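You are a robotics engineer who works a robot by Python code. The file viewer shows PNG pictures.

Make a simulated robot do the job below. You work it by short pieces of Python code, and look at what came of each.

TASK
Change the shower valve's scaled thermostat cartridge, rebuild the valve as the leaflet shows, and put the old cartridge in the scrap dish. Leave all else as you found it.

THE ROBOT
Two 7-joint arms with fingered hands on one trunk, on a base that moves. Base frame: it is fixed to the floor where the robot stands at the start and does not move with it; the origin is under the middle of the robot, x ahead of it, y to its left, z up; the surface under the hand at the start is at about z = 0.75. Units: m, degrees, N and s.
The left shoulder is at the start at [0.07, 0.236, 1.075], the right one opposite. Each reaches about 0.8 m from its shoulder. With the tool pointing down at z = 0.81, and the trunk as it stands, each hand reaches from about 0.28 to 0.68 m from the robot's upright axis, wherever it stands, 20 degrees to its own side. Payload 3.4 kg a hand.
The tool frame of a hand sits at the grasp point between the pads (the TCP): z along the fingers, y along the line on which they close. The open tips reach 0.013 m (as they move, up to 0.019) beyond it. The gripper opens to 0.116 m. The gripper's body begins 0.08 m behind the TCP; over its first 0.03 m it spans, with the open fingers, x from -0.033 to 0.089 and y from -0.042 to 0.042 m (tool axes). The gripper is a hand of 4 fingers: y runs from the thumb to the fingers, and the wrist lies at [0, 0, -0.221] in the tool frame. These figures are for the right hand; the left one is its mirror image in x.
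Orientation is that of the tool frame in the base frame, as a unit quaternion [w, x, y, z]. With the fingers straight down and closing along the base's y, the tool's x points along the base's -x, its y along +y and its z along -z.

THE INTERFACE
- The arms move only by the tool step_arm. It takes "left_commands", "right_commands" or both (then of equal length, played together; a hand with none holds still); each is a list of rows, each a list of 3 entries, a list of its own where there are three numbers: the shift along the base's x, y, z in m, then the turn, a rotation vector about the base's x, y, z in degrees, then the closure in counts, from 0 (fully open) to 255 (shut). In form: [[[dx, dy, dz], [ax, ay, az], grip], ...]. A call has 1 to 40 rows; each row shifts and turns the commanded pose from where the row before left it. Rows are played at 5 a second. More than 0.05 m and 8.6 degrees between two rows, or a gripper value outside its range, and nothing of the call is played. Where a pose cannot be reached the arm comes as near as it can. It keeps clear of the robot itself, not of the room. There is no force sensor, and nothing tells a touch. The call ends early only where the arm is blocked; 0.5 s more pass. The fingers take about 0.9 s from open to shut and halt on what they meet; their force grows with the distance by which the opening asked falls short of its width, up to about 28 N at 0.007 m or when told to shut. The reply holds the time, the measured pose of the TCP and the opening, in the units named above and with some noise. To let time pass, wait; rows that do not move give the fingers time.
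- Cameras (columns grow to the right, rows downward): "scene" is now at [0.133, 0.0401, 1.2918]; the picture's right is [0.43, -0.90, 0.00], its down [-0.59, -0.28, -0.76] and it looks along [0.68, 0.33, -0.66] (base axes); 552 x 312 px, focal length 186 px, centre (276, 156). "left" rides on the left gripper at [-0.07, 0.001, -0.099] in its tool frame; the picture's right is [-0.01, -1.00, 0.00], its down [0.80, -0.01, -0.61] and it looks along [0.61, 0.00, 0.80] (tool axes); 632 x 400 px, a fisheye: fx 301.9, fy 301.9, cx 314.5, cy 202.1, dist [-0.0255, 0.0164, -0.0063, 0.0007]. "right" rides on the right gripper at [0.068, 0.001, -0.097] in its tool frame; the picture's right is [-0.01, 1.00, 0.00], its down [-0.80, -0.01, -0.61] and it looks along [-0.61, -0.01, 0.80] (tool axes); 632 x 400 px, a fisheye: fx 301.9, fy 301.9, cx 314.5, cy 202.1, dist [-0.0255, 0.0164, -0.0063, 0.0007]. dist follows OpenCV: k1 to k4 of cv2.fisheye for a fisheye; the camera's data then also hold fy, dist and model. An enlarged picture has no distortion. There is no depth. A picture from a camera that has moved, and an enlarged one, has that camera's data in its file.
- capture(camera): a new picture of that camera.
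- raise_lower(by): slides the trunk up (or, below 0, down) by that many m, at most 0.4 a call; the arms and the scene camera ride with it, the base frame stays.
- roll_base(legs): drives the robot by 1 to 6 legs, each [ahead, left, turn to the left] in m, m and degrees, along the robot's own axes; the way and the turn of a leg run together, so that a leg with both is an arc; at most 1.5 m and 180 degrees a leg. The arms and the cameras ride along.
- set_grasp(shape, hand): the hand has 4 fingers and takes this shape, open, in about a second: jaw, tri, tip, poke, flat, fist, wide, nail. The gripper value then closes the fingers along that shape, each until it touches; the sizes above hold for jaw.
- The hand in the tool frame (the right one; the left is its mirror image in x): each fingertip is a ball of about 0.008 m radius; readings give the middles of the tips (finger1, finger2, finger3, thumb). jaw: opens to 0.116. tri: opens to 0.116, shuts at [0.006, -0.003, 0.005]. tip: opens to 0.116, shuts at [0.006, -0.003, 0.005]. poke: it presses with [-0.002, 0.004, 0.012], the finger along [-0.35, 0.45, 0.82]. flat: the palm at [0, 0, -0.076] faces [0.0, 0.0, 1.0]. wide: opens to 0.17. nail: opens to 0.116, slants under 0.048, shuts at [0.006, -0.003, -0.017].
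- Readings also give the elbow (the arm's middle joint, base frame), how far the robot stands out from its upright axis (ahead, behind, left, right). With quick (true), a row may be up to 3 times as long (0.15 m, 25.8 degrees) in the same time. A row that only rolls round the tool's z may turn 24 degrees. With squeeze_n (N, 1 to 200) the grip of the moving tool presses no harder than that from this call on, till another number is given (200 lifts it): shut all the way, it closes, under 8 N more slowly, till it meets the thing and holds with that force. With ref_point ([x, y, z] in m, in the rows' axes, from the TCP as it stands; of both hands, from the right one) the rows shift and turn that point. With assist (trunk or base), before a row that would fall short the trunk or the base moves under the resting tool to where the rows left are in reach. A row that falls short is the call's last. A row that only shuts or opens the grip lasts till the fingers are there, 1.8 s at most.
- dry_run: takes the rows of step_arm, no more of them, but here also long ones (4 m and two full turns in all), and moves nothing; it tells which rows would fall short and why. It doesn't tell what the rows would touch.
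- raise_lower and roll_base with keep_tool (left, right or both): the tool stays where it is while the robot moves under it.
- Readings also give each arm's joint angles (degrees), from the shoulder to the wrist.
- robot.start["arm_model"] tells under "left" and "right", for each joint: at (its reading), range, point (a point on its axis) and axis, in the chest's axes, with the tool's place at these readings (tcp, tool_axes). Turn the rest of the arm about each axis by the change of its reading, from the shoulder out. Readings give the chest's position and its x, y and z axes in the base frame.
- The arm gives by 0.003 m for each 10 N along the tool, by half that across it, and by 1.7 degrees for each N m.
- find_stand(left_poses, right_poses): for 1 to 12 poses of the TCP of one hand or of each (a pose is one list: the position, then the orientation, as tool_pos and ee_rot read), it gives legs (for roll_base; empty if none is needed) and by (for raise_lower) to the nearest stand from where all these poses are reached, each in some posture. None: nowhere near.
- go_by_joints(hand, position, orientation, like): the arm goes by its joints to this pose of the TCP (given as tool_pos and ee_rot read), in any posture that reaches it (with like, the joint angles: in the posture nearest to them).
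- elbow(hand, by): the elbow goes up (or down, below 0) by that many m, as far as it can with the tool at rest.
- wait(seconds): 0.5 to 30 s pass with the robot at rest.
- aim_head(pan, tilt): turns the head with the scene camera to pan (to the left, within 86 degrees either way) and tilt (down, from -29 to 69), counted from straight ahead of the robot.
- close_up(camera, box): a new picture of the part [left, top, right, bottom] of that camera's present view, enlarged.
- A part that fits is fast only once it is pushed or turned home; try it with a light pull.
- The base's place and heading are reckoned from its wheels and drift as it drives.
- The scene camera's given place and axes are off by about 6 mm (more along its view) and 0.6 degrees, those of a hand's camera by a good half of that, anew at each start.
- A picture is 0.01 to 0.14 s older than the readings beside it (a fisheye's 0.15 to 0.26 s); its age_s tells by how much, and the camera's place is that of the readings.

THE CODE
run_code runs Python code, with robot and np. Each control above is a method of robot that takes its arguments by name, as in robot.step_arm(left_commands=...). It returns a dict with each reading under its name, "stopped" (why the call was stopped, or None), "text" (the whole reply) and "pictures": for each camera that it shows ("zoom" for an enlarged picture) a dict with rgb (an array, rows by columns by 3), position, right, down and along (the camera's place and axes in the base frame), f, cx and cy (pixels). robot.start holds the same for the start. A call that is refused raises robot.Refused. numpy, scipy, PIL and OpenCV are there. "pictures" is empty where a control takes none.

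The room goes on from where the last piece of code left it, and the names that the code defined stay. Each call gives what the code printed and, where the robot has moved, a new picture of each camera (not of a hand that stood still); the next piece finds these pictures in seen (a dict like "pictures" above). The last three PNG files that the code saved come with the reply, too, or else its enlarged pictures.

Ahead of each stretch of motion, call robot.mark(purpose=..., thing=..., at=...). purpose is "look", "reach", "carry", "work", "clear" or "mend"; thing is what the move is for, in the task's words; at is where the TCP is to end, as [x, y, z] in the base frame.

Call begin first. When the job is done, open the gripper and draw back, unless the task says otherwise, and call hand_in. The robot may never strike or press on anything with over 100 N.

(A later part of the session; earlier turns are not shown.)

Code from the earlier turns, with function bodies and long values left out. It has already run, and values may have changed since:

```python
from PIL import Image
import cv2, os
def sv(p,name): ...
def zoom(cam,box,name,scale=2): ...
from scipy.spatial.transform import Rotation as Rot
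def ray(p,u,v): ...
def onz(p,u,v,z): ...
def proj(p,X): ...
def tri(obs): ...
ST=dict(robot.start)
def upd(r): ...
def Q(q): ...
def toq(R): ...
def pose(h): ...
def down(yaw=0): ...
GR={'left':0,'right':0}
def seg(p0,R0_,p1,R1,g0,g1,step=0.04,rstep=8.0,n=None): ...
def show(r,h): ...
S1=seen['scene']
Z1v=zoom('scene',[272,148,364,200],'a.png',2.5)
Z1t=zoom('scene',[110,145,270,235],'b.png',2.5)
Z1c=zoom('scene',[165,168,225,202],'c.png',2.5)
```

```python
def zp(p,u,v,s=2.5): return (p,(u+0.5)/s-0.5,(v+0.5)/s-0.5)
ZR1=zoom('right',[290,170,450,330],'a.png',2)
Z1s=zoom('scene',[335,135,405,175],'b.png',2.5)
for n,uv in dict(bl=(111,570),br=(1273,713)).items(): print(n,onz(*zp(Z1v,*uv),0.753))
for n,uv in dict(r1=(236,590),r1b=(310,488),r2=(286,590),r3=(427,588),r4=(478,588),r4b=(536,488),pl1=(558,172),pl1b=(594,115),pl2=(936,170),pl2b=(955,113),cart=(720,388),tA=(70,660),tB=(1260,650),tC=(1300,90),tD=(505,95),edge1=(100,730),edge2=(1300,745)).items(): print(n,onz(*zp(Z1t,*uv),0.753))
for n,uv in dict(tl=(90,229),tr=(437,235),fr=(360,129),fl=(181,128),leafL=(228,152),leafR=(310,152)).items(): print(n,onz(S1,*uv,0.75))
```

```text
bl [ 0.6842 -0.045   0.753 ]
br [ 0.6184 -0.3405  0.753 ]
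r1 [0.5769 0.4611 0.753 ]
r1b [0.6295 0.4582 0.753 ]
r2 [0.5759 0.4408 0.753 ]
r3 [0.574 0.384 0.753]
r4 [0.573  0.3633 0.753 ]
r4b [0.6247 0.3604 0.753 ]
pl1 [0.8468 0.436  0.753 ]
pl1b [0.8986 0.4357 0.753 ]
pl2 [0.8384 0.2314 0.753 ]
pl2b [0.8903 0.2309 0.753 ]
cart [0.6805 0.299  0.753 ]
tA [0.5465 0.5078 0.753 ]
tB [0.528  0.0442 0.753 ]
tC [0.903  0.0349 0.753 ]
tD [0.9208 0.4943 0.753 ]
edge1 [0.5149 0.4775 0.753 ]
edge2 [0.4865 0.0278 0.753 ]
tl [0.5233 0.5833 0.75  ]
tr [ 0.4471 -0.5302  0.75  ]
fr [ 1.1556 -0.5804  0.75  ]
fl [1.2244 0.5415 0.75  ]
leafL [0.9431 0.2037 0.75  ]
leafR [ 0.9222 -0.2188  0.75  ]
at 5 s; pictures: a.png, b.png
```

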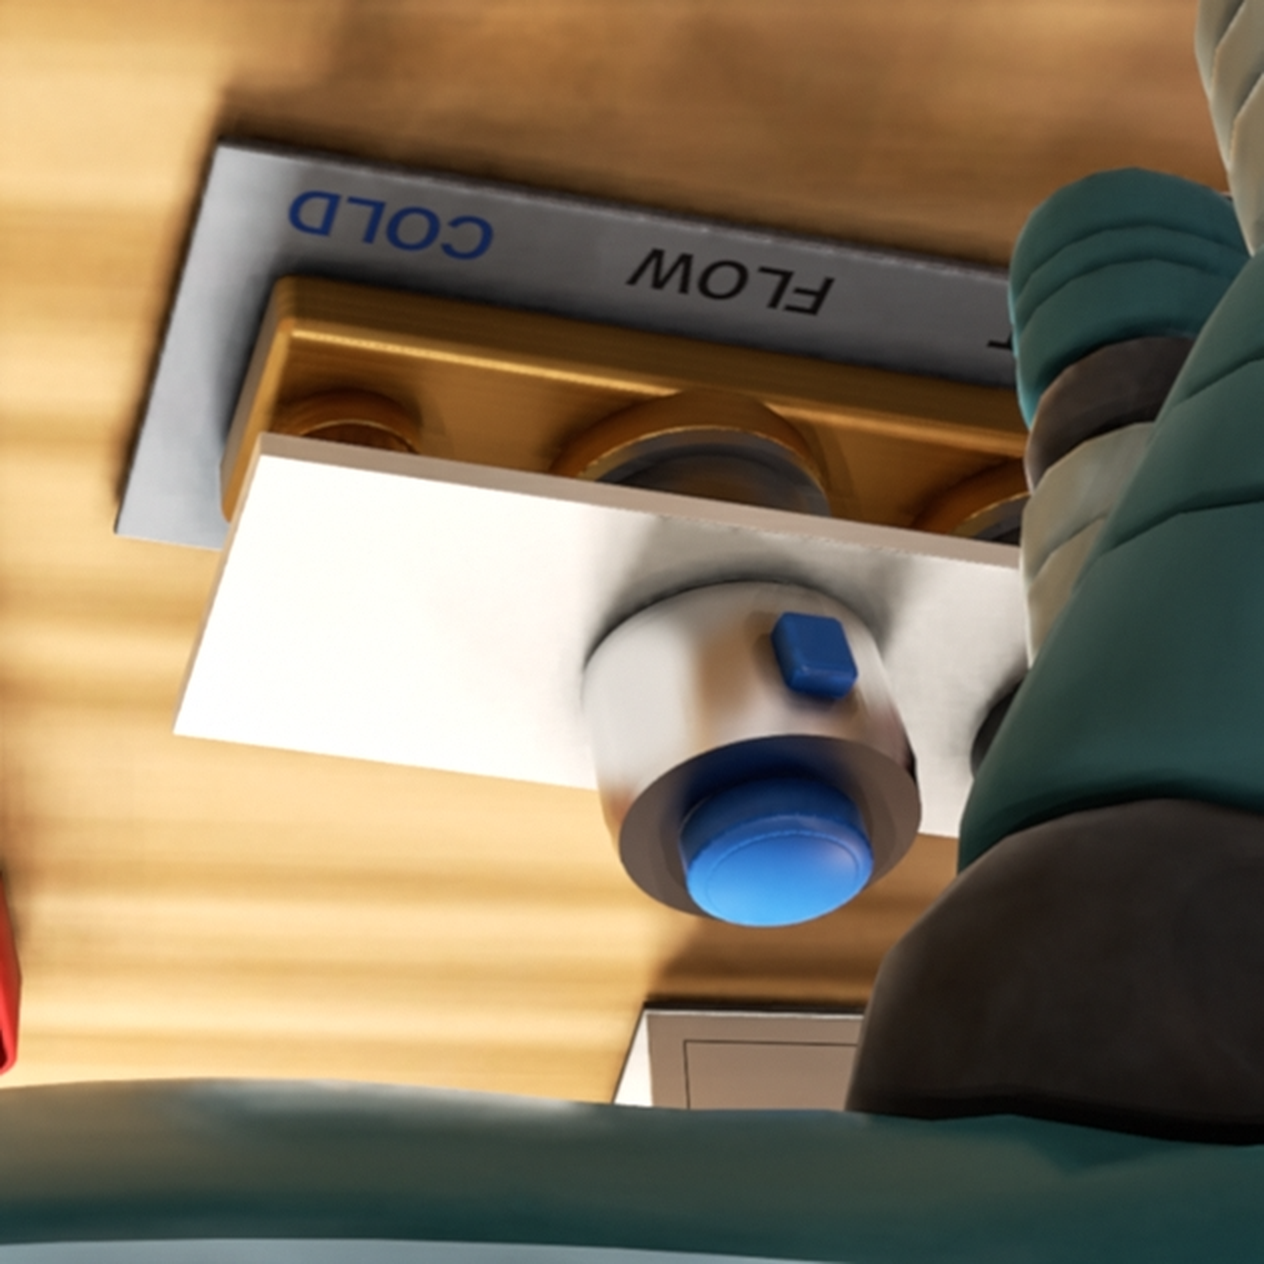

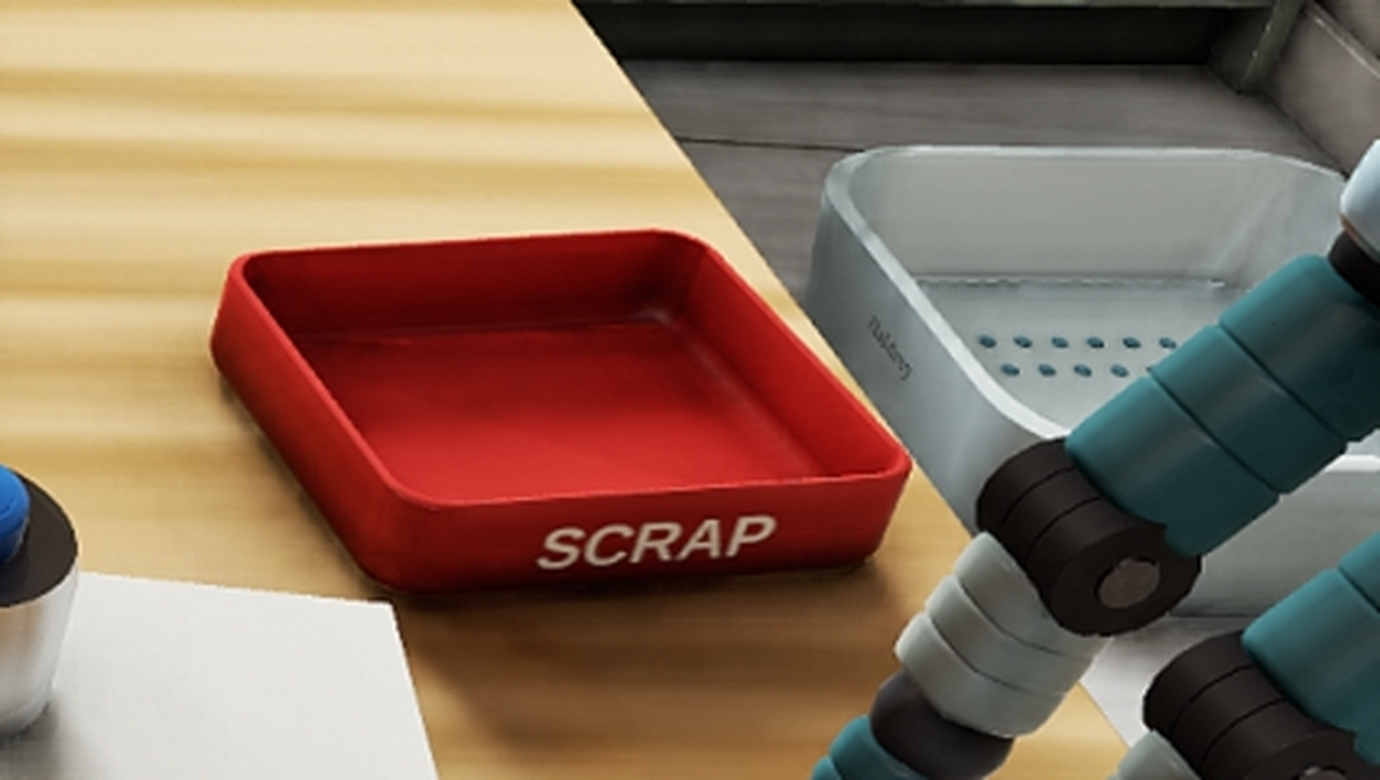

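```python
prs=dict(basefr=((1273,708),(218,146)),plfr=((1291,463),(260,455)),plbr=((1241,268),(174,733)),bluetop=((896,176),(779,874)))
for n,(a,b) in prs.items(): print(n,tri([zp(Z1v,*a),zp(ZR1,*b,2)]))
for z in (0.815,0.82): print([onz(*zp(Z1v,*uv),z) for uv in [(162,336),(201,162),(1241,268),(1291,463)]])
for z in (0.86,0.865): print([onz(*zp(Z1v,*uv),z) for uv in [(575,144),(896,176),(511,150),(638,152)]])
print('scrap',[onz(*zp(Z1s,*uv),0.78) for uv in [(235,255),(680,228),(910,475),(410,508)]])
print('cart top',[onz(*zp(Z1c,545,193),z) for z in (0.82,0.825,0.83)], onz(*zp(Z1c,655,505),0.753))
```

```text
basefr (array([ 0.6162, -0.3366,  0.7607]), [0.0022603537697707234, 0.0022603537697707485])
plfr (array([ 0.6316, -0.3302,  0.8295]), [0.000675644016156576, 0.0006756440161567517])
plbr (array([ 0.7008, -0.3448,  0.8319]), [0.0010928277373807456, 0.001092827737380575])
bluetop (array([ 0.6953, -0.244 ,  0.8685]), [0.0026374565066237254, 0.002637456506623668])
[array([ 0.7087, -0.0595,  0.815 ]), array([ 0.7849, -0.0769,  0.815 ]), array([ 0.7226, -0.3578,  0.815 ]), array([ 0.6457, -0.34  ,  0.815 ])]
[array([ 0.7029, -0.059 ,  0.82  ]), array([ 0.7783, -0.0761,  0.82  ]), array([ 0.7166, -0.3541,  0.82  ]), array([ 0.6405, -0.3365,  0.82  ])]
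[array([ 0.7285, -0.1695,  0.86  ]), array([ 0.7105, -0.2501,  0.86  ]), array([ 0.7267, -0.1521,  0.86  ]), array([ 0.7242, -0.1854,  0.86  ])]
[array([ 0.7218, -0.1676,  0.865 ]), array([ 0.7041, -0.2473,  0.865 ]), array([ 0.7201, -0.1505,  0.865 ]), array([ 0.7176, -0.1833,  0.865 ])]
scrap [array([ 0.9052, -0.3981,  0.78  ]), array([ 0.9119, -0.5185,  0.78  ]), array([ 0.8049, -0.5245,  0.78  ]), array([ 0.7982, -0.401 ,  0.78  ])]
cart top [array([0.6856, 0.301 , 0.82  ]), array([0.6799, 0.2978, 0.825 ]), array([0.6743, 0.2946, 0.83  ])] [0.6789 0.2983 0.753 ]
at 5 s; pictures: none, as the robot has not moved
```

```python
L0=robot.start['pictures']['left']
for uv in [(410,48),(365,60),(460,62),(353,100),(357,170),(487,90)]:
    print(uv,onz(L0,*uv,0.05),onz(L0,*uv,0.15))
print('legs',onz(S1,172,302,0.0),onz(S1,362,304,0.0))
AM=robot.start['arm_model']
def fk(h,q):
    m=AM[h];R=np.eye(3);t=np.zeros(3);el=None
    for i in range(7):
        a=np.array(m['axis'][i]);a=a/np.linalg.norm(a);p=np.array(m['point'][i])
        if i==3: el=R@p+t
        Ri=Rot.from_rotvec(a*np.radians(q[i]-m['at'][i])).as_matrix()
        t=R@(p-Ri@p)+t;R=R@Ri
    return R@np.array(m['tcp'])+t,R@np.array(m['tool_axes']).T,el
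print(fk('right',ST['right_joint angles'])[0]+np.array(ST['chest position']),ST['right_tool_pos'])
from scipy.optimize import least_squares
def ik(h,P,Rt,base,chz,q0):
    Rb=Rot.from_euler('z',base[2],degrees=True)
    Pl=Rb.inv().apply(np.array(P)-np.array([base[0]+0.002,base[1],chz]));Rl=Rb.inv()*Rt
    lo,hi=np.array(AM[h]['range']).T
    def f(q):
        p,R,_=fk(h,q)
        return np.r_[(p-Pl)*1000,(Rot.from_matrix(R)*Rl.inv()).as_rotvec(degrees=True)*3,(q-q0)*0.004]
    s=least_squares(f,np.clip(q0,lo+1,hi-1),bounds=(lo,hi))
    return np.round(s.x),round(float(np.linalg.norm(s.fun[:6])),1)
qr=np.array(ST['right_joint angles']);ql=qr*np.array([1,1,-1,1,-1,1,-1])
print(fk('left',ql)[0],fk('left',qr)[0])
```

```text
(410, 48) [0.2305 0.0235 0.05  ] [0.2424 0.0553 0.15  ]
(365, 60) [0.1719 0.1797 0.05  ] [0.1895 0.1965 0.15  ]
(460, 62) [ 0.2061 -0.1778  0.05  ] [ 0.2204 -0.1266  0.15  ]
(353, 100) [0.0205 0.2131 0.05  ] [0.0526 0.2267 0.15  ]
(357, 170) [-0.2756  0.1762  0.05  ] [-0.2151  0.1934  0.15  ]
(487, 90) [ 0.1145 -0.3206  0.05  ] [ 0.1376 -0.2557  0.15  ]
legs [0.5396 0.5701 0.    ] [ 0.4767 -0.5094 -0.    ]
[ 0.4681 -0.3424  0.9828] [0.4678, -0.342, 0.9805]
[-0.0848  0.607  -0.123 ] [ 0.4641  0.3399 -0.0924]
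at 5 s; pictures: none, as the robot has not moved
```

```python
q0=np.array([75,35,-60,80,80,-100,-35.])
T=[('right','heat',[0.715,-0.165,0.80],-12),('right','heatUp',[0.715,-0.165,0.93],-12),('right','plate',[0.706,-0.205,0.88],77),('right','park1',[0.54,-0.1,0.76],-12),('right','park2',[0.54,-0.42,0.76],-12),('right','tray',[0.59,0.10,0.76],0),('right','scrap',[0.83,-0.45,0.84],0),
('left','new',[0.68,0.298,0.80],0),('left','heat',[0.715,-0.165,0.83],-12),('left','heatUp',[0.715,-0.165,0.90],-12)]
for base,chz in [((0.19,-0.09,-4),1.10),((0.19,-0.09,-4),1.16),((0.19,-0.12,0),1.12)]:
    print(base,chz)
    for h,n,P,yw in T: print('  ',h,n,*ik(h,P,down(yw),base,chz,q0))
```

```text
(0.19, -0.09, -4) 1.1
   right heat [ 70.  12. -74.  70.  67. -94. -28.] 0.0
   right heatUp [  82.   11.  -68.   71.   75. -106.  -26.] 0.0
   right plate [  78.   21.  -74.   80.   77. -100. -115.] 0.0
   right park1 [ 57.  16. -81. 106.  59. -98.   3.] 0.0
   right park2 [ 54.  77. -74. 122.  73. -78. -36.] 0.0
   right tray [ 69. -23. -90.  55.  69. -81. -15.] 19.1
   right scrap [ 84.  13. -70.  11.  70. -85. -96.] 12.6
   left new [ 55.  72. -61.  92.  80. -86. 112.] 0.0
   left heat [  65.   -7.  -56.   56.   48. -103.  132.] 0.0
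   left heatUp [  72.   -7.  -54.   57.   52. -110.  134.] 0.0
(0.19, -0.09, -4) 1.16
   right heat [ 65.  10. -76.  64.  64. -87. -30.] 0.0
   right heatUp [  76.   12.  -71.   72.   72. -101.  -26.] 0.0
   right plate [  74.   21.  -77.   78.   74.  -93. -116.] 0.0
   right park1 [ 51.  16. -84. 100.  53. -91.  -0.] 0.0
   right park2 [ 48.  72. -77. 115.  66. -71. -36.] 0.0
   right tray [ 60. -23. -90.  51.  60. -76. -18.] 24.5
   right scrap [ 78.  13. -74.  11.  74. -77. -96.] 16.9
   left new [ 47.  68. -61.  88.  76. -79. 111.] 0.0
   left heat [ 61.  -8. -59.  51.  46. -95. 130.] 0.0
   left heatUp [  66.   -7.  -55.   56.   48. -104.  132.] 0.0
(0.19, -0.12, 0) 1.12
   right heat [ 67.  14. -74.  71.  66. -92. -24.] 0.0
   right heatUp [  79.   14.  -69.   74.   74. -105.  -22.] 0.0
   right plate [  76.   23.  -75.   82.   76.  -98. -111.] 0.0
   right park1 [ 54.  15. -81. 103.  56. -96.   6.] 0.0
   right park2 [ 51.  78. -77. 125.  69. -74. -29.] 0.0
   right tray [ 66. -23. -90.  52.  67. -78. -14.] 24.8
   right scrap [ 82.  15. -70.  12.  71. -86. -94.] 0.6
   left new [ 51.  64. -56.  83.  74. -87. 105.] 0.0
   left heat [  64.   -8.  -57.   55.   47. -100.  129.] 0.0
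   left heatUp [  70.   -8.  -55.   57.   52. -108.  130.] 0.0
at 5 s; pictures: none, as the robot has not moved
```

```python
robot.mark(purpose='reach',thing='shower valve',at=[0.645,-0.467,1.03])
r=upd(robot.raise_lower(by=0.05)); print(r['stopped'])
r=upd(robot.roll_base(legs=[[0.187,-0.107,-2.0]])); print(r['stopped'])
r=upd(robot.aim_head(pan=-3,tilt=52)); print(r['text'])
```

```text
None
None
clock: 9.4
left_tool_pos: [0.4801, 0.2306, 1.0441]
left_ee_rot: [-0.001, 0.017, 1.0, -0.001]
left_gripper_width: 0.1161
left_shape: jaw
left_fingertips: [[-0.0189, 0.066, 0.0041], [0.0194, 0.0663, 0.0052], [0.0191, -0.0661, 0.0058], [-0.0188, -0.0657, 0.0056]]
left_joint angles: [-67.4, 82.7, 100.5, 133.7, 112.1, -115.2, 131.1]
left_elbow: [0.2642, 0.3967, 1.126]
right_tool_pos: [0.6397, -0.4697, 1.0305]
right_ee_rot: [-0.001, 0.017, 1.0, 0.0]
right_gripper_width: 0.1159
right_shape: jaw
right_fingertips: [[0.019, 0.066, 0.0048], [-0.0185, 0.066, 0.0057], [-0.0189, -0.0661, 0.0048], [0.0186, -0.0658, 0.0047]]
right_joint angles: [95.0, 64.3, -73.8, 95.8, 94.4, -110.4, -57.4]
right_elbow: [0.3793, -0.589, 1.1419]
trunk travel left (down, up): [-0.631, 0.309]
robot x, y, heading: [0.1874, -0.1082, -1.9]
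stands out: [0.518, 0.263, 0.576, 0.538]
chest position: [0.186, -0.1134, 1.123]
chest axes: [[0.9994, -0.0349, -0.0018], [0.0349, 0.9994, -0.0001], [0.0018, 0.0001, 1.0]]
head pan, tilt: [-3.0, 51.9]
at 9 s; pictures: scene, right, left
```

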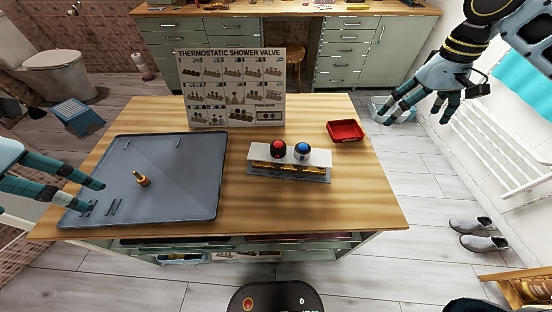

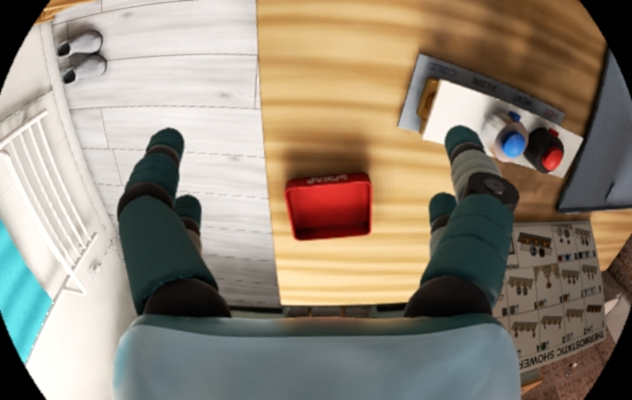

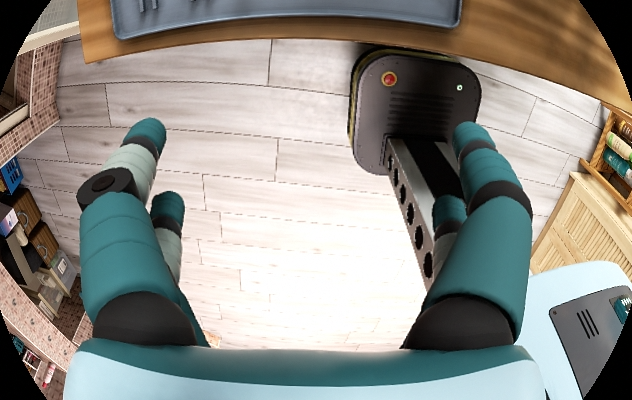

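```python
S2=seen['scene'];R2=seen['right']
Z2v=zoom('scene',[243,136,337,189],'a.png',2.5)
Z2r=zoom('right',[390,30,600,200],'b.png',2)
Z2l=zoom('scene',[170,42,292,132],'c.png',2.5)
print({k:v for k,v in Z2v.items() if k!='rgb'});print({k:v for k,v in Z2r.items() if k!='rgb'});print({k:v for k,v in S2.items() if k!='rgb'})
```

```text
{'position': array([ 0.3148, -0.1211,  1.3244]), 'right': array([-0.0879, -0.9961,  0.0002]), 'down': array([-0.7853,  0.0692, -0.6153]), 'along': array([ 0.6129, -0.0543, -0.7883]), 'f': 1092.6, 'cx': 193.8, 'cy': 117.8, 'age_s': 0.038}
{'position': array([ 0.5724, -0.4664,  1.1286]), 'right': array([ 0.0449,  0.9989, -0.002 ]), 'down': array([ 0.795 , -0.0346,  0.6056]), 'along': array([ 0.605 , -0.0288, -0.7957]), 'f': 295.7, 'cx': -2.3, 'cy': 633.9, 'age_s': 0.213}
{'position': array([ 0.3148, -0.1211,  1.3244]), 'right': array([-0.0879, -0.9961,  0.0002]), 'down': array([-0.7853,  0.0692, -0.6153]), 'along': array([ 0.6129, -0.0543, -0.7883]), 'f': 186.1, 'cx': 276.0, 'cy': 156.0, 'age_s': 0.038}
at 9 s; pictures: a.png, b.png, c.png
```

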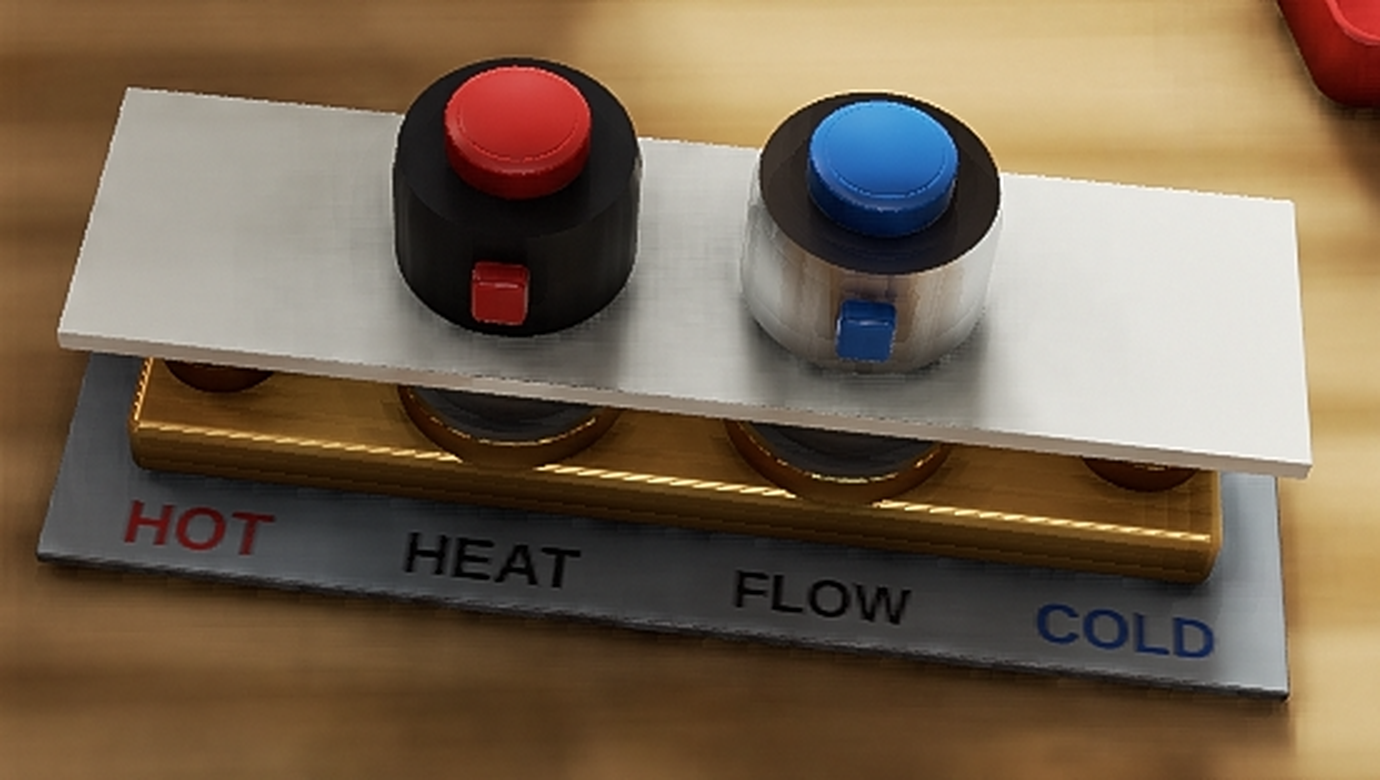

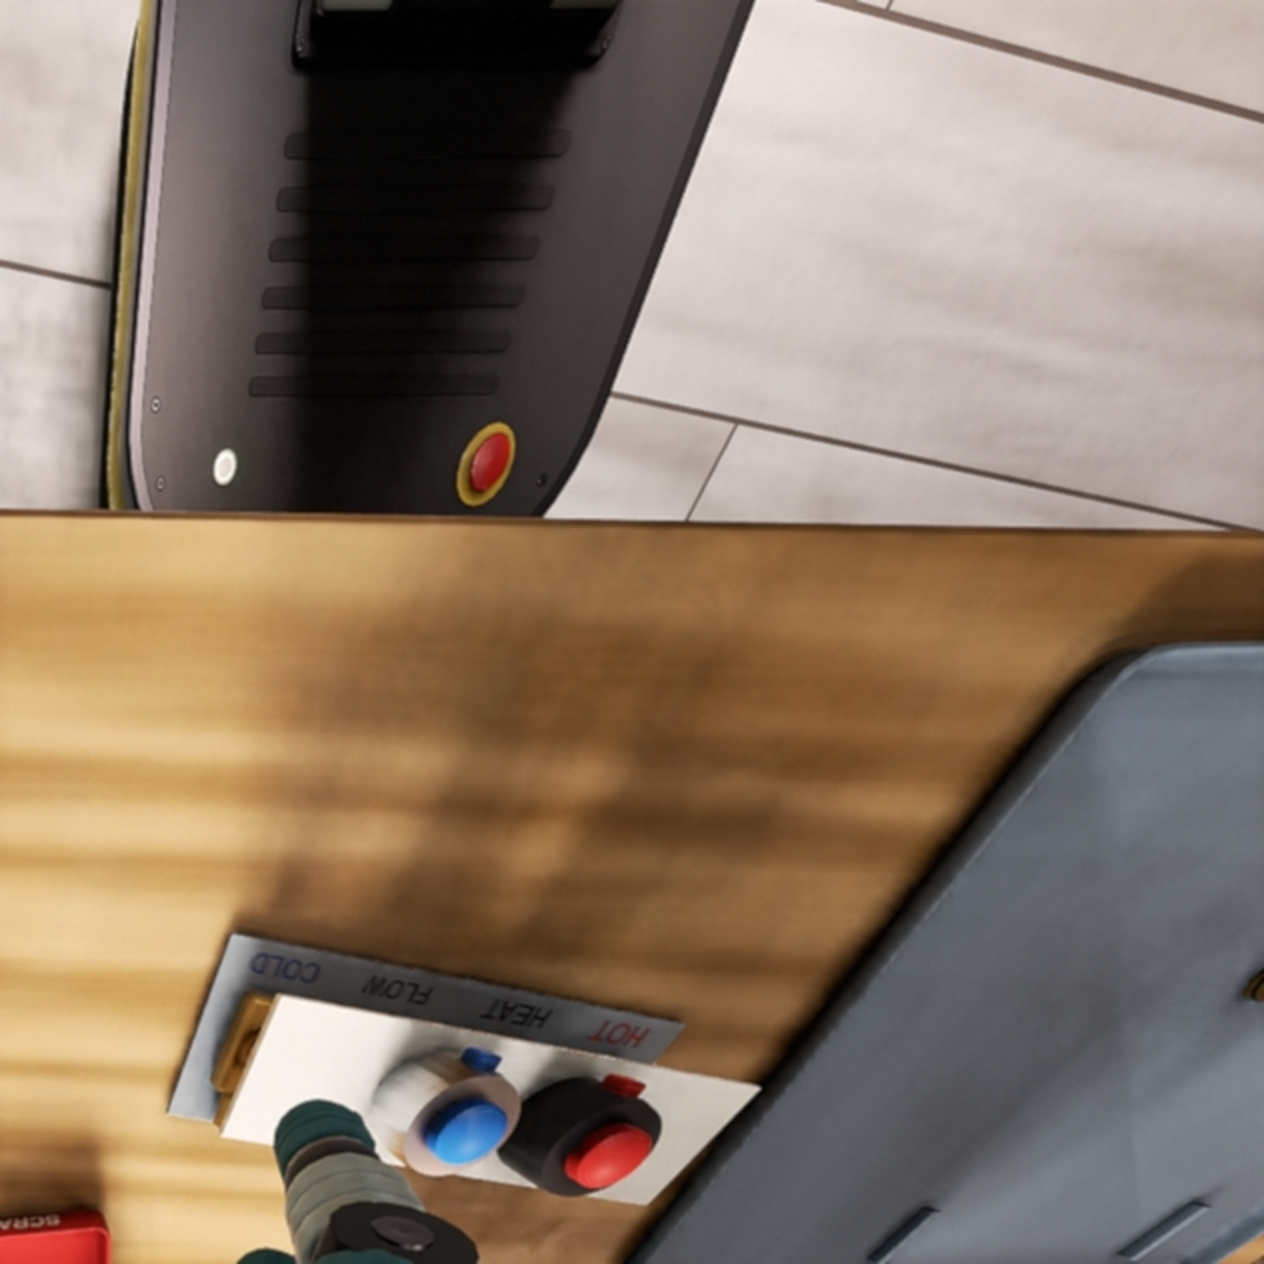

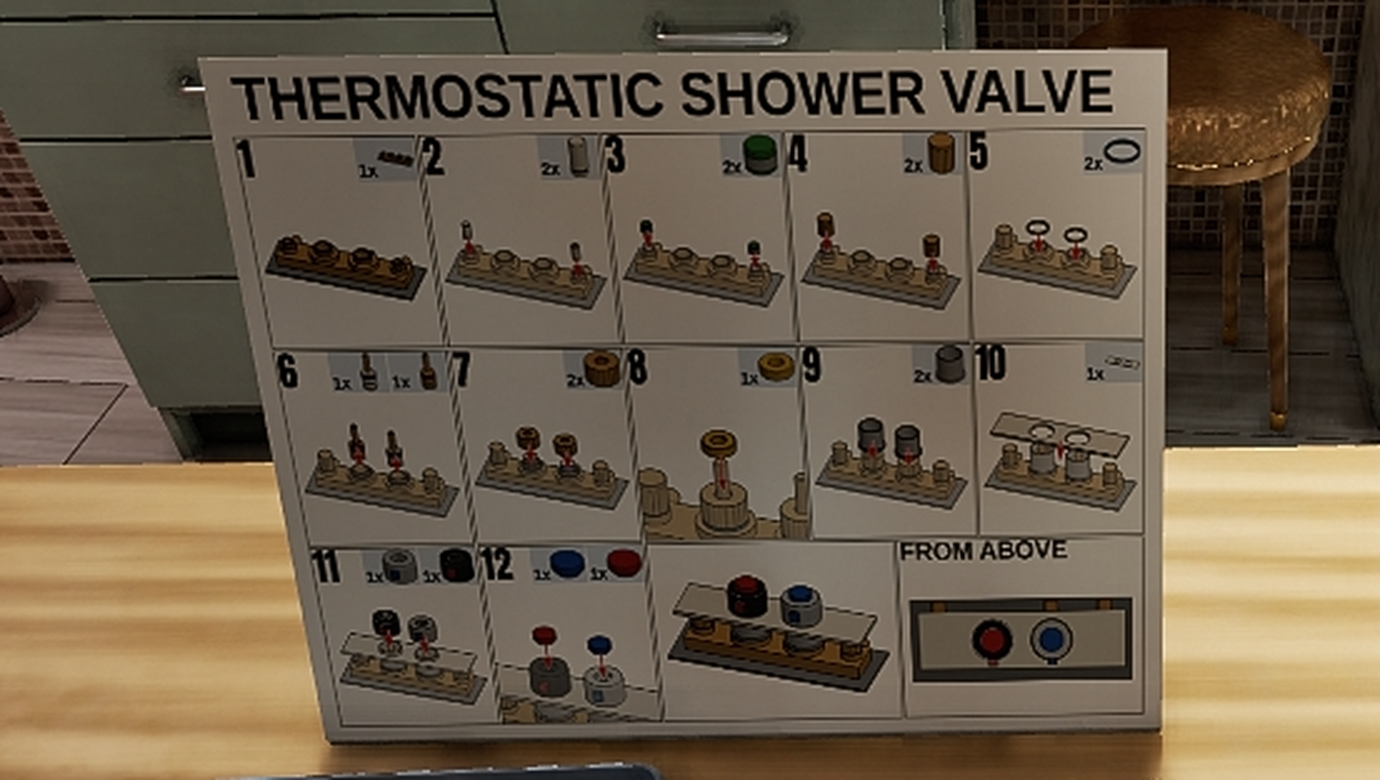

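```python
from PIL import ImageDraw
def tips(h):
    p,R=pose(h); return p+R.apply(np.array(ST[h+'_fingertips']))
def sphere_outline(p,c,r,n=60):
    o=np.array(p['position']);d=c-o;D=np.linalg.norm(d);d/=D
    a=np.cross(d,[0.3,0.5,0.8]);a/=np.linalg.norm(a);b=np.cross(d,a)
    rr=r*np.sqrt(1-(r/D)**2);cc=c-d*r*r/D
    t=np.linspace(0,2*np.pi,n);return cc+rr*(np.outer(np.cos(t),a)+np.outer(np.sin(t),b))
def circ(c,r,n=72):
    t=np.linspace(0,2*np.pi,n);return np.array(c)+r*np.c_[np.cos(t),np.sin(t),0*t]
def overlay(p,curves,name,s=2,crop=None,col=(0,255,0),dots=False):
    im=Image.fromarray(p['rgb']);im=im.resize((int(im.width*s),int(im.height*s)),Image.LANCZOS);d=ImageDraw.Draw(im)
    for c in curves:
        uv=(proj(p,np.atleast_2d(c))+0.5)*s-0.5
        if len(uv)==1: d.line([uv[0,0]-5,uv[0,1],uv[0,0]+5,uv[0,1]],fill=col);d.line([uv[0,0],uv[0,1]-5,uv[0,0],uv[0,1]+5],fill=col)
        elif dots:
            for x in uv: d.ellipse([x[0]-1,x[1]-1,x[0]+1,x[1]+1],fill=col)
        else: d.line([tuple(x) for x in uv],fill=col,width=1)
    if crop: im=im.crop(crop)
    im.save(name)
ZA=robot.close_up(camera='right',box=[120,115,230,235])['pictures']['zoom']
ZB=robot.close_up(camera='right',box=[405,115,515,235])['pictures']['zoom']
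tp=tips('right')
overlay(ZA,[sphere_outline(ZA,t,0.008) for t in tp],'a.png',1.5)
overlay(ZB,[sphere_outline(ZB,t,0.008) for t in tp],'b.png',1.5)
prs=dict(basefr=((1288,692),(231,933)),basefl=((38,553),(684,1023)),plfr=((1311,464),(276,996)),plbr=((1294,202),(222,1136)),plfl=((58,331),(762,1087)),plbl=((127,87),(645,1205)))
for n,(a,b) in prs.items(): print(n,tri([zp(Z2v,*a),zp(Z2r,*b,2)]))
```

```text
basefr (array([ 0.6265, -0.3399,  0.7518]), [0.0031232317956725432, 0.0031232317956728095])
basefl (array([ 0.6943, -0.0421,  0.7417]), [0.0011778051210086867, 0.0011778051210089826])
plfr (array([ 0.6454, -0.3352,  0.8196]), [0.0018780086586874262, 0.0018780086586874037])
plbr (array([ 0.7156, -0.3497,  0.8254]), [0.001337640841806469, 0.0013376408418064928])
plfl (array([ 0.7085, -0.0558,  0.8132]), [0.0015952870148146095, 0.0015952870148144215])
plbl (array([ 0.7831, -0.0727,  0.8135]), [0.0024159795739460846, 0.002415979573945879])
at 9 s; pictures: a.png, b.png
```

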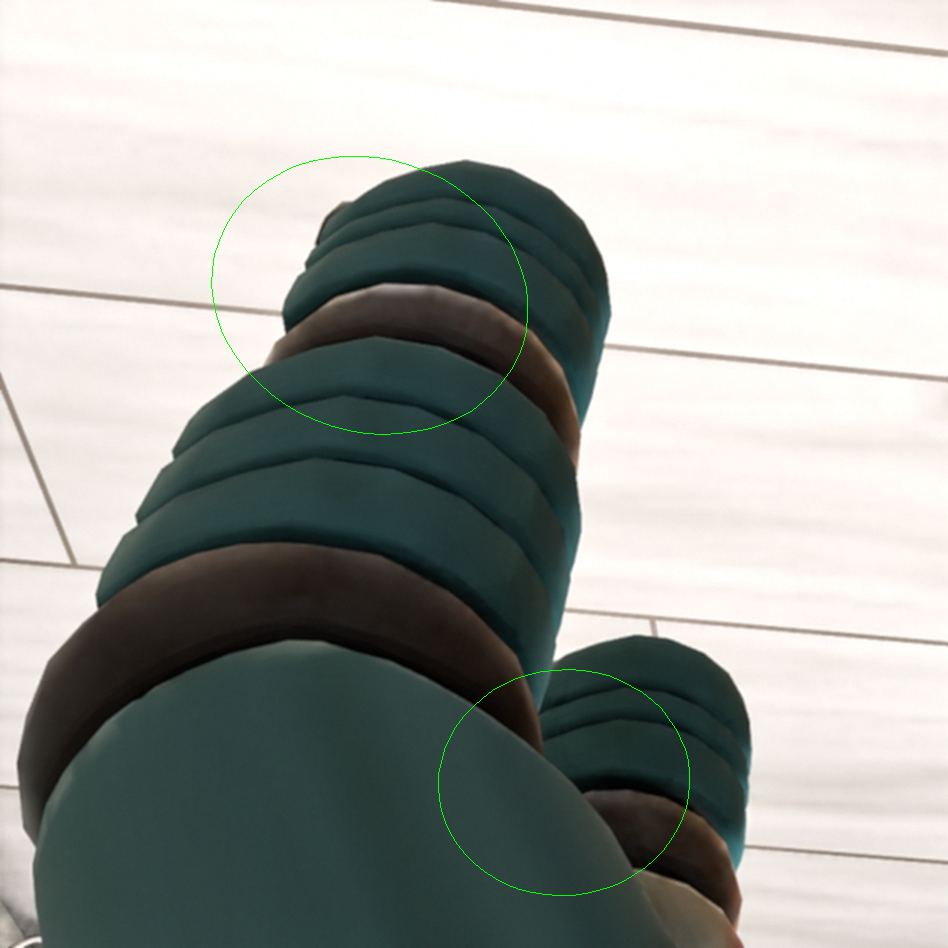

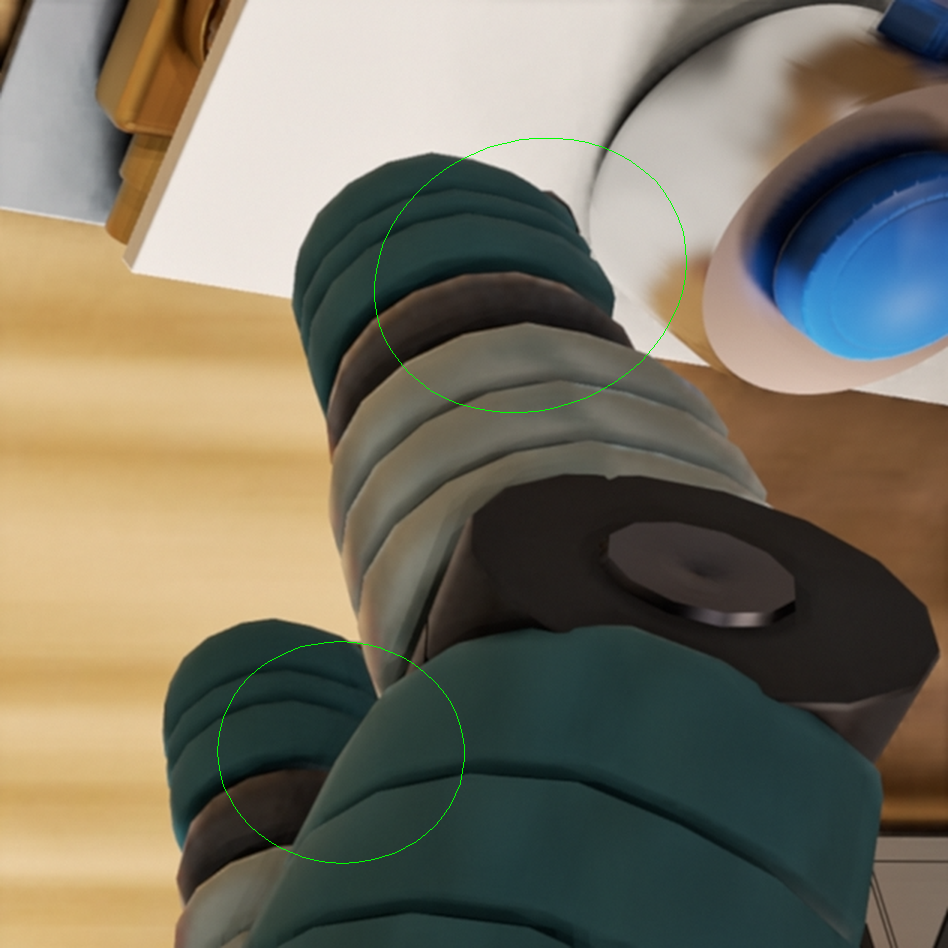

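```python
def sil(p,c,angs,rmax=260):
    # outline of teal fingertip: walk outward from centre c (px in zoom) till not dark
    g=cv2.GaussianBlur(p['rgb'].astype(np.float32),(0,0),0.8).mean(2);pts=[]
    for a in np.radians(angs):
        rr=np.arange(30,rmax,0.25);u=c[0]+rr*np.cos(a);v=c[1]-rr*np.sin(a)
        val=cv2.remap(g,u.astype(np.float32)[None],v.astype(np.float32)[None],cv2.INTER_LINEAR)[0]
        i=np.argmax(val>125);pts.append((u[i],v[i]))
    return np.array(pts)
sils=[(ZA,3,sil(ZA,(305,200),np.arange(0,131,10))),(ZA,2,sil(ZA,(425,495),np.arange(0,131,10))),(ZB,0,sil(ZB,(297,190),np.arange(55,181,10))),(ZB,1,sil(ZB,(187,485),np.arange(55,181,10)))]
pT,RT=pose('right');ft=np.array(ST['right_fingertips'])
def rays_tool(p,pts): return np.array([RT.inv().apply(ray(p,*x)[1]) for x in pts])
c0=RT.inv().apply(ZA['position']-pT);print('cam in tool',c0)
RY=[(i,rays_tool(p,pts)) for p,i,pts in sils]
def ftres(t,rv,rad):
    o=c0+t;out=[]
    for i,d in RY:
        d=Rot.from_rotvec(rv).apply(d);out.append(np.linalg.norm(np.cross(ft[i]-o,d),axis=1)-rad)
    return np.concatenate(out)*1000
s=least_squares(lambda x:ftres(x[:3],np.zeros(3),0.008),np.zeros(3));print(s.x,np.round(s.fun,2))
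s=least_squares(lambda x:ftres(x[:3],np.zeros(3),x[3]),[0,0,0,0.008]);print(s.x,np.std(s.fun))
s=least_squares(lambda x:np.r_[ftres(x[:3],x[4:],x[3])/0.4,x[4:]/0.006],[0,0,0,0.008,0,0,0]);print(s.x,np.std(s.fun))
```

```text
cam in tool [ 0.0676  0.001  -0.098 ]
[ 0.0047 -0.0001 -0.0101] [-0.29 -0.2  -0.13  0.02  0.08  0.21  0.19  0.28  0.26  0.28  0.11  0.09  0.23  0.34 -0.05  0.03  0.09  0.19  0.31  0.29  0.27  0.27  0.33  0.32
  0.17  0.16  0.19  0.41 -0.31 -0.42 -0.46 -0.37 -0.13 -0.16 -0.01 -0.07  0.04  0.02  0.02  0.05  0.02 -0.03 -0.3  -0.41 -0.46 -0.3  -0.35 -0.34
 -0.3  -0.24 -0.09 -0.12 -0.13 -0.09]
[ 0.0046 -0.0001 -0.0103  0.0079] 0.2392190282996963
[ 0.0046  0.0008 -0.0103  0.0079  0.0061  0.0007 -0.001 ] 0.32864994205165077
at 9 s; pictures: none, as the robot has not moved
```

```python
def gw(w): return float(np.clip(255*(1-w/0.116),0,255))
def path(h,wps,step=0.04,rstep=8.0,start=None):
    # wps: list of (pos,R,grip[,n]) ; straight pieces from the measured pose
    p,R=start if start is not None else pose(h);g=GR[h];rows=[]
    for w in wps:
        p1=np.array(w[0],float);R1=w[1] if w[1] is not None else R;g1=g if w[2] is None else w[2]
        rows+=seg(p,R,p1,R1,g,g1,step,rstep,n=w[3] if len(w)>3 else None);p,R,g=p1,R1,g1
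    return rows,g,(p,R)
CMD={}
def go(h,wps,step=0.04,rstep=8.0,fromcmd=False,**kw):
    rows,g,end=path(h,wps,step,rstep,start=CMD[h] if fromcmd else None)
    r=upd(robot.step_arm(**{h+'_commands':rows},**kw));GR[h]=g;CMD[h]=end;show(r,h)
    print('   err mm',np.round((np.array(r[h+'_tool_pos'])-end[0])*1000,1),'rows',len(rows),'chest',r['chest position'])
    return r
YV=-12.8
robot.mark(purpose='reach',thing='red cap',at=[0.722,-0.165,0.87])
r=go('right',[([0.722,-0.168,0.955],down(YV),gw(0.09))])
print(r['text'])
```

```text
t 12.0 stopped None right pos [ 0.7205 -0.1679  0.9537] rot [ -0.2   0.  -12.7] w 0.0905
   err mm [-1.5  0.1 -1.3] rows 9 chest [0.1857, -0.1116, 1.129]
clock: 12.0
left_tool_pos: [0.4802, 0.231, 1.044]
left_ee_rot: [-0.001, 0.017, 1.0, -0.001]
left_gripper_width: 0.1161
left_shape: jaw
left_fingertips: [[-0.0189, 0.066, 0.0041], [0.0194, 0.0663, 0.0052], [0.0191, -0.0661, 0.0058], [-0.0188, -0.0657, 0.0056]]
left_joint angles: [-66.7, 82.2, 99.2, 134.3, 111.6, -114.7, 131.0]
left_elbow: [0.2603, 0.3979, 1.1288]
right_tool_pos: [0.7205, -0.1679, 0.9537]
right_ee_rot: [0.0, 0.111, 0.994, -0.002]
right_gripper_width: 0.0905
right_shape: jaw
right_fingertips: [[0.0193, 0.0531, 0.0043], [-0.0187, 0.0527, 0.0041], [-0.0197, -0.0528, 0.0051], [0.0189, -0.0532, 0.0051]]
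right_joint angles: [89.4, 12.6, -79.9, 68.7, 85.7, -99.2, -23.5]
right_elbow: [0.5158, -0.3902, 1.1283]
right joints allow a turn about the tool's z of: [190.0, -140.0]
trunk travel left (down, up): [-0.631, 0.309]
robot x, y, heading: [0.1874, -0.1082, -1.9]
stands out: [0.588, 0.263, 0.577, 0.337]
chest position: [0.1857, -0.1116, 1.129]
chest axes: [[0.9994, -0.0349, -0.0023], [0.0349, 0.9994, -0.0009], [0.0023, 0.0009, 1.0]]
head pan, tilt: [-3.0, 51.9]
at 12 s; pictures: scene, right
```

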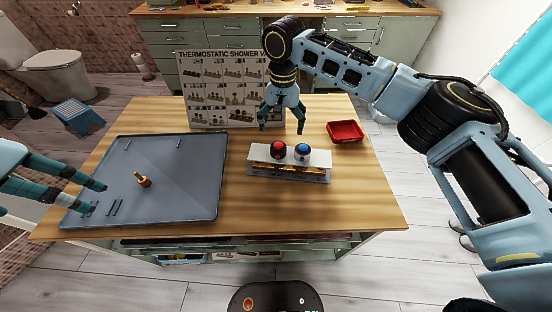

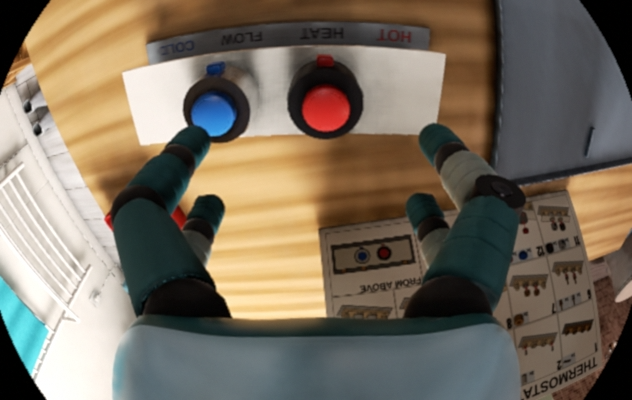

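```python
S3=seen['scene'];R3=seen['right'];ST3=dict(ST)
def zz(cam,box): return robot.close_up(camera=cam,box=[int(b) for b in box])['pictures']['zoom']
def save(p,name,s=2):
    im=Image.fromarray(p['rgb']);im.resize((int(im.width*s),int(im.height*s)),Image.LANCZOS).save(name)
Z3a=zz('right',[112,15,282,160]);Z3b=zz('right',[280,10,460,160]);Z3s=zz('scene',[236,100,340,190])
save(Z3a,'a.png');save(Z3b,'b.png');save(Z3s,'c.png',2.5)
Z3v=zz('scene',[243,136,337,189]);Z3f=zz('scene',[240,95,332,147])
```

```text
at 12 s; pictures: a.png, b.png, c.png
```

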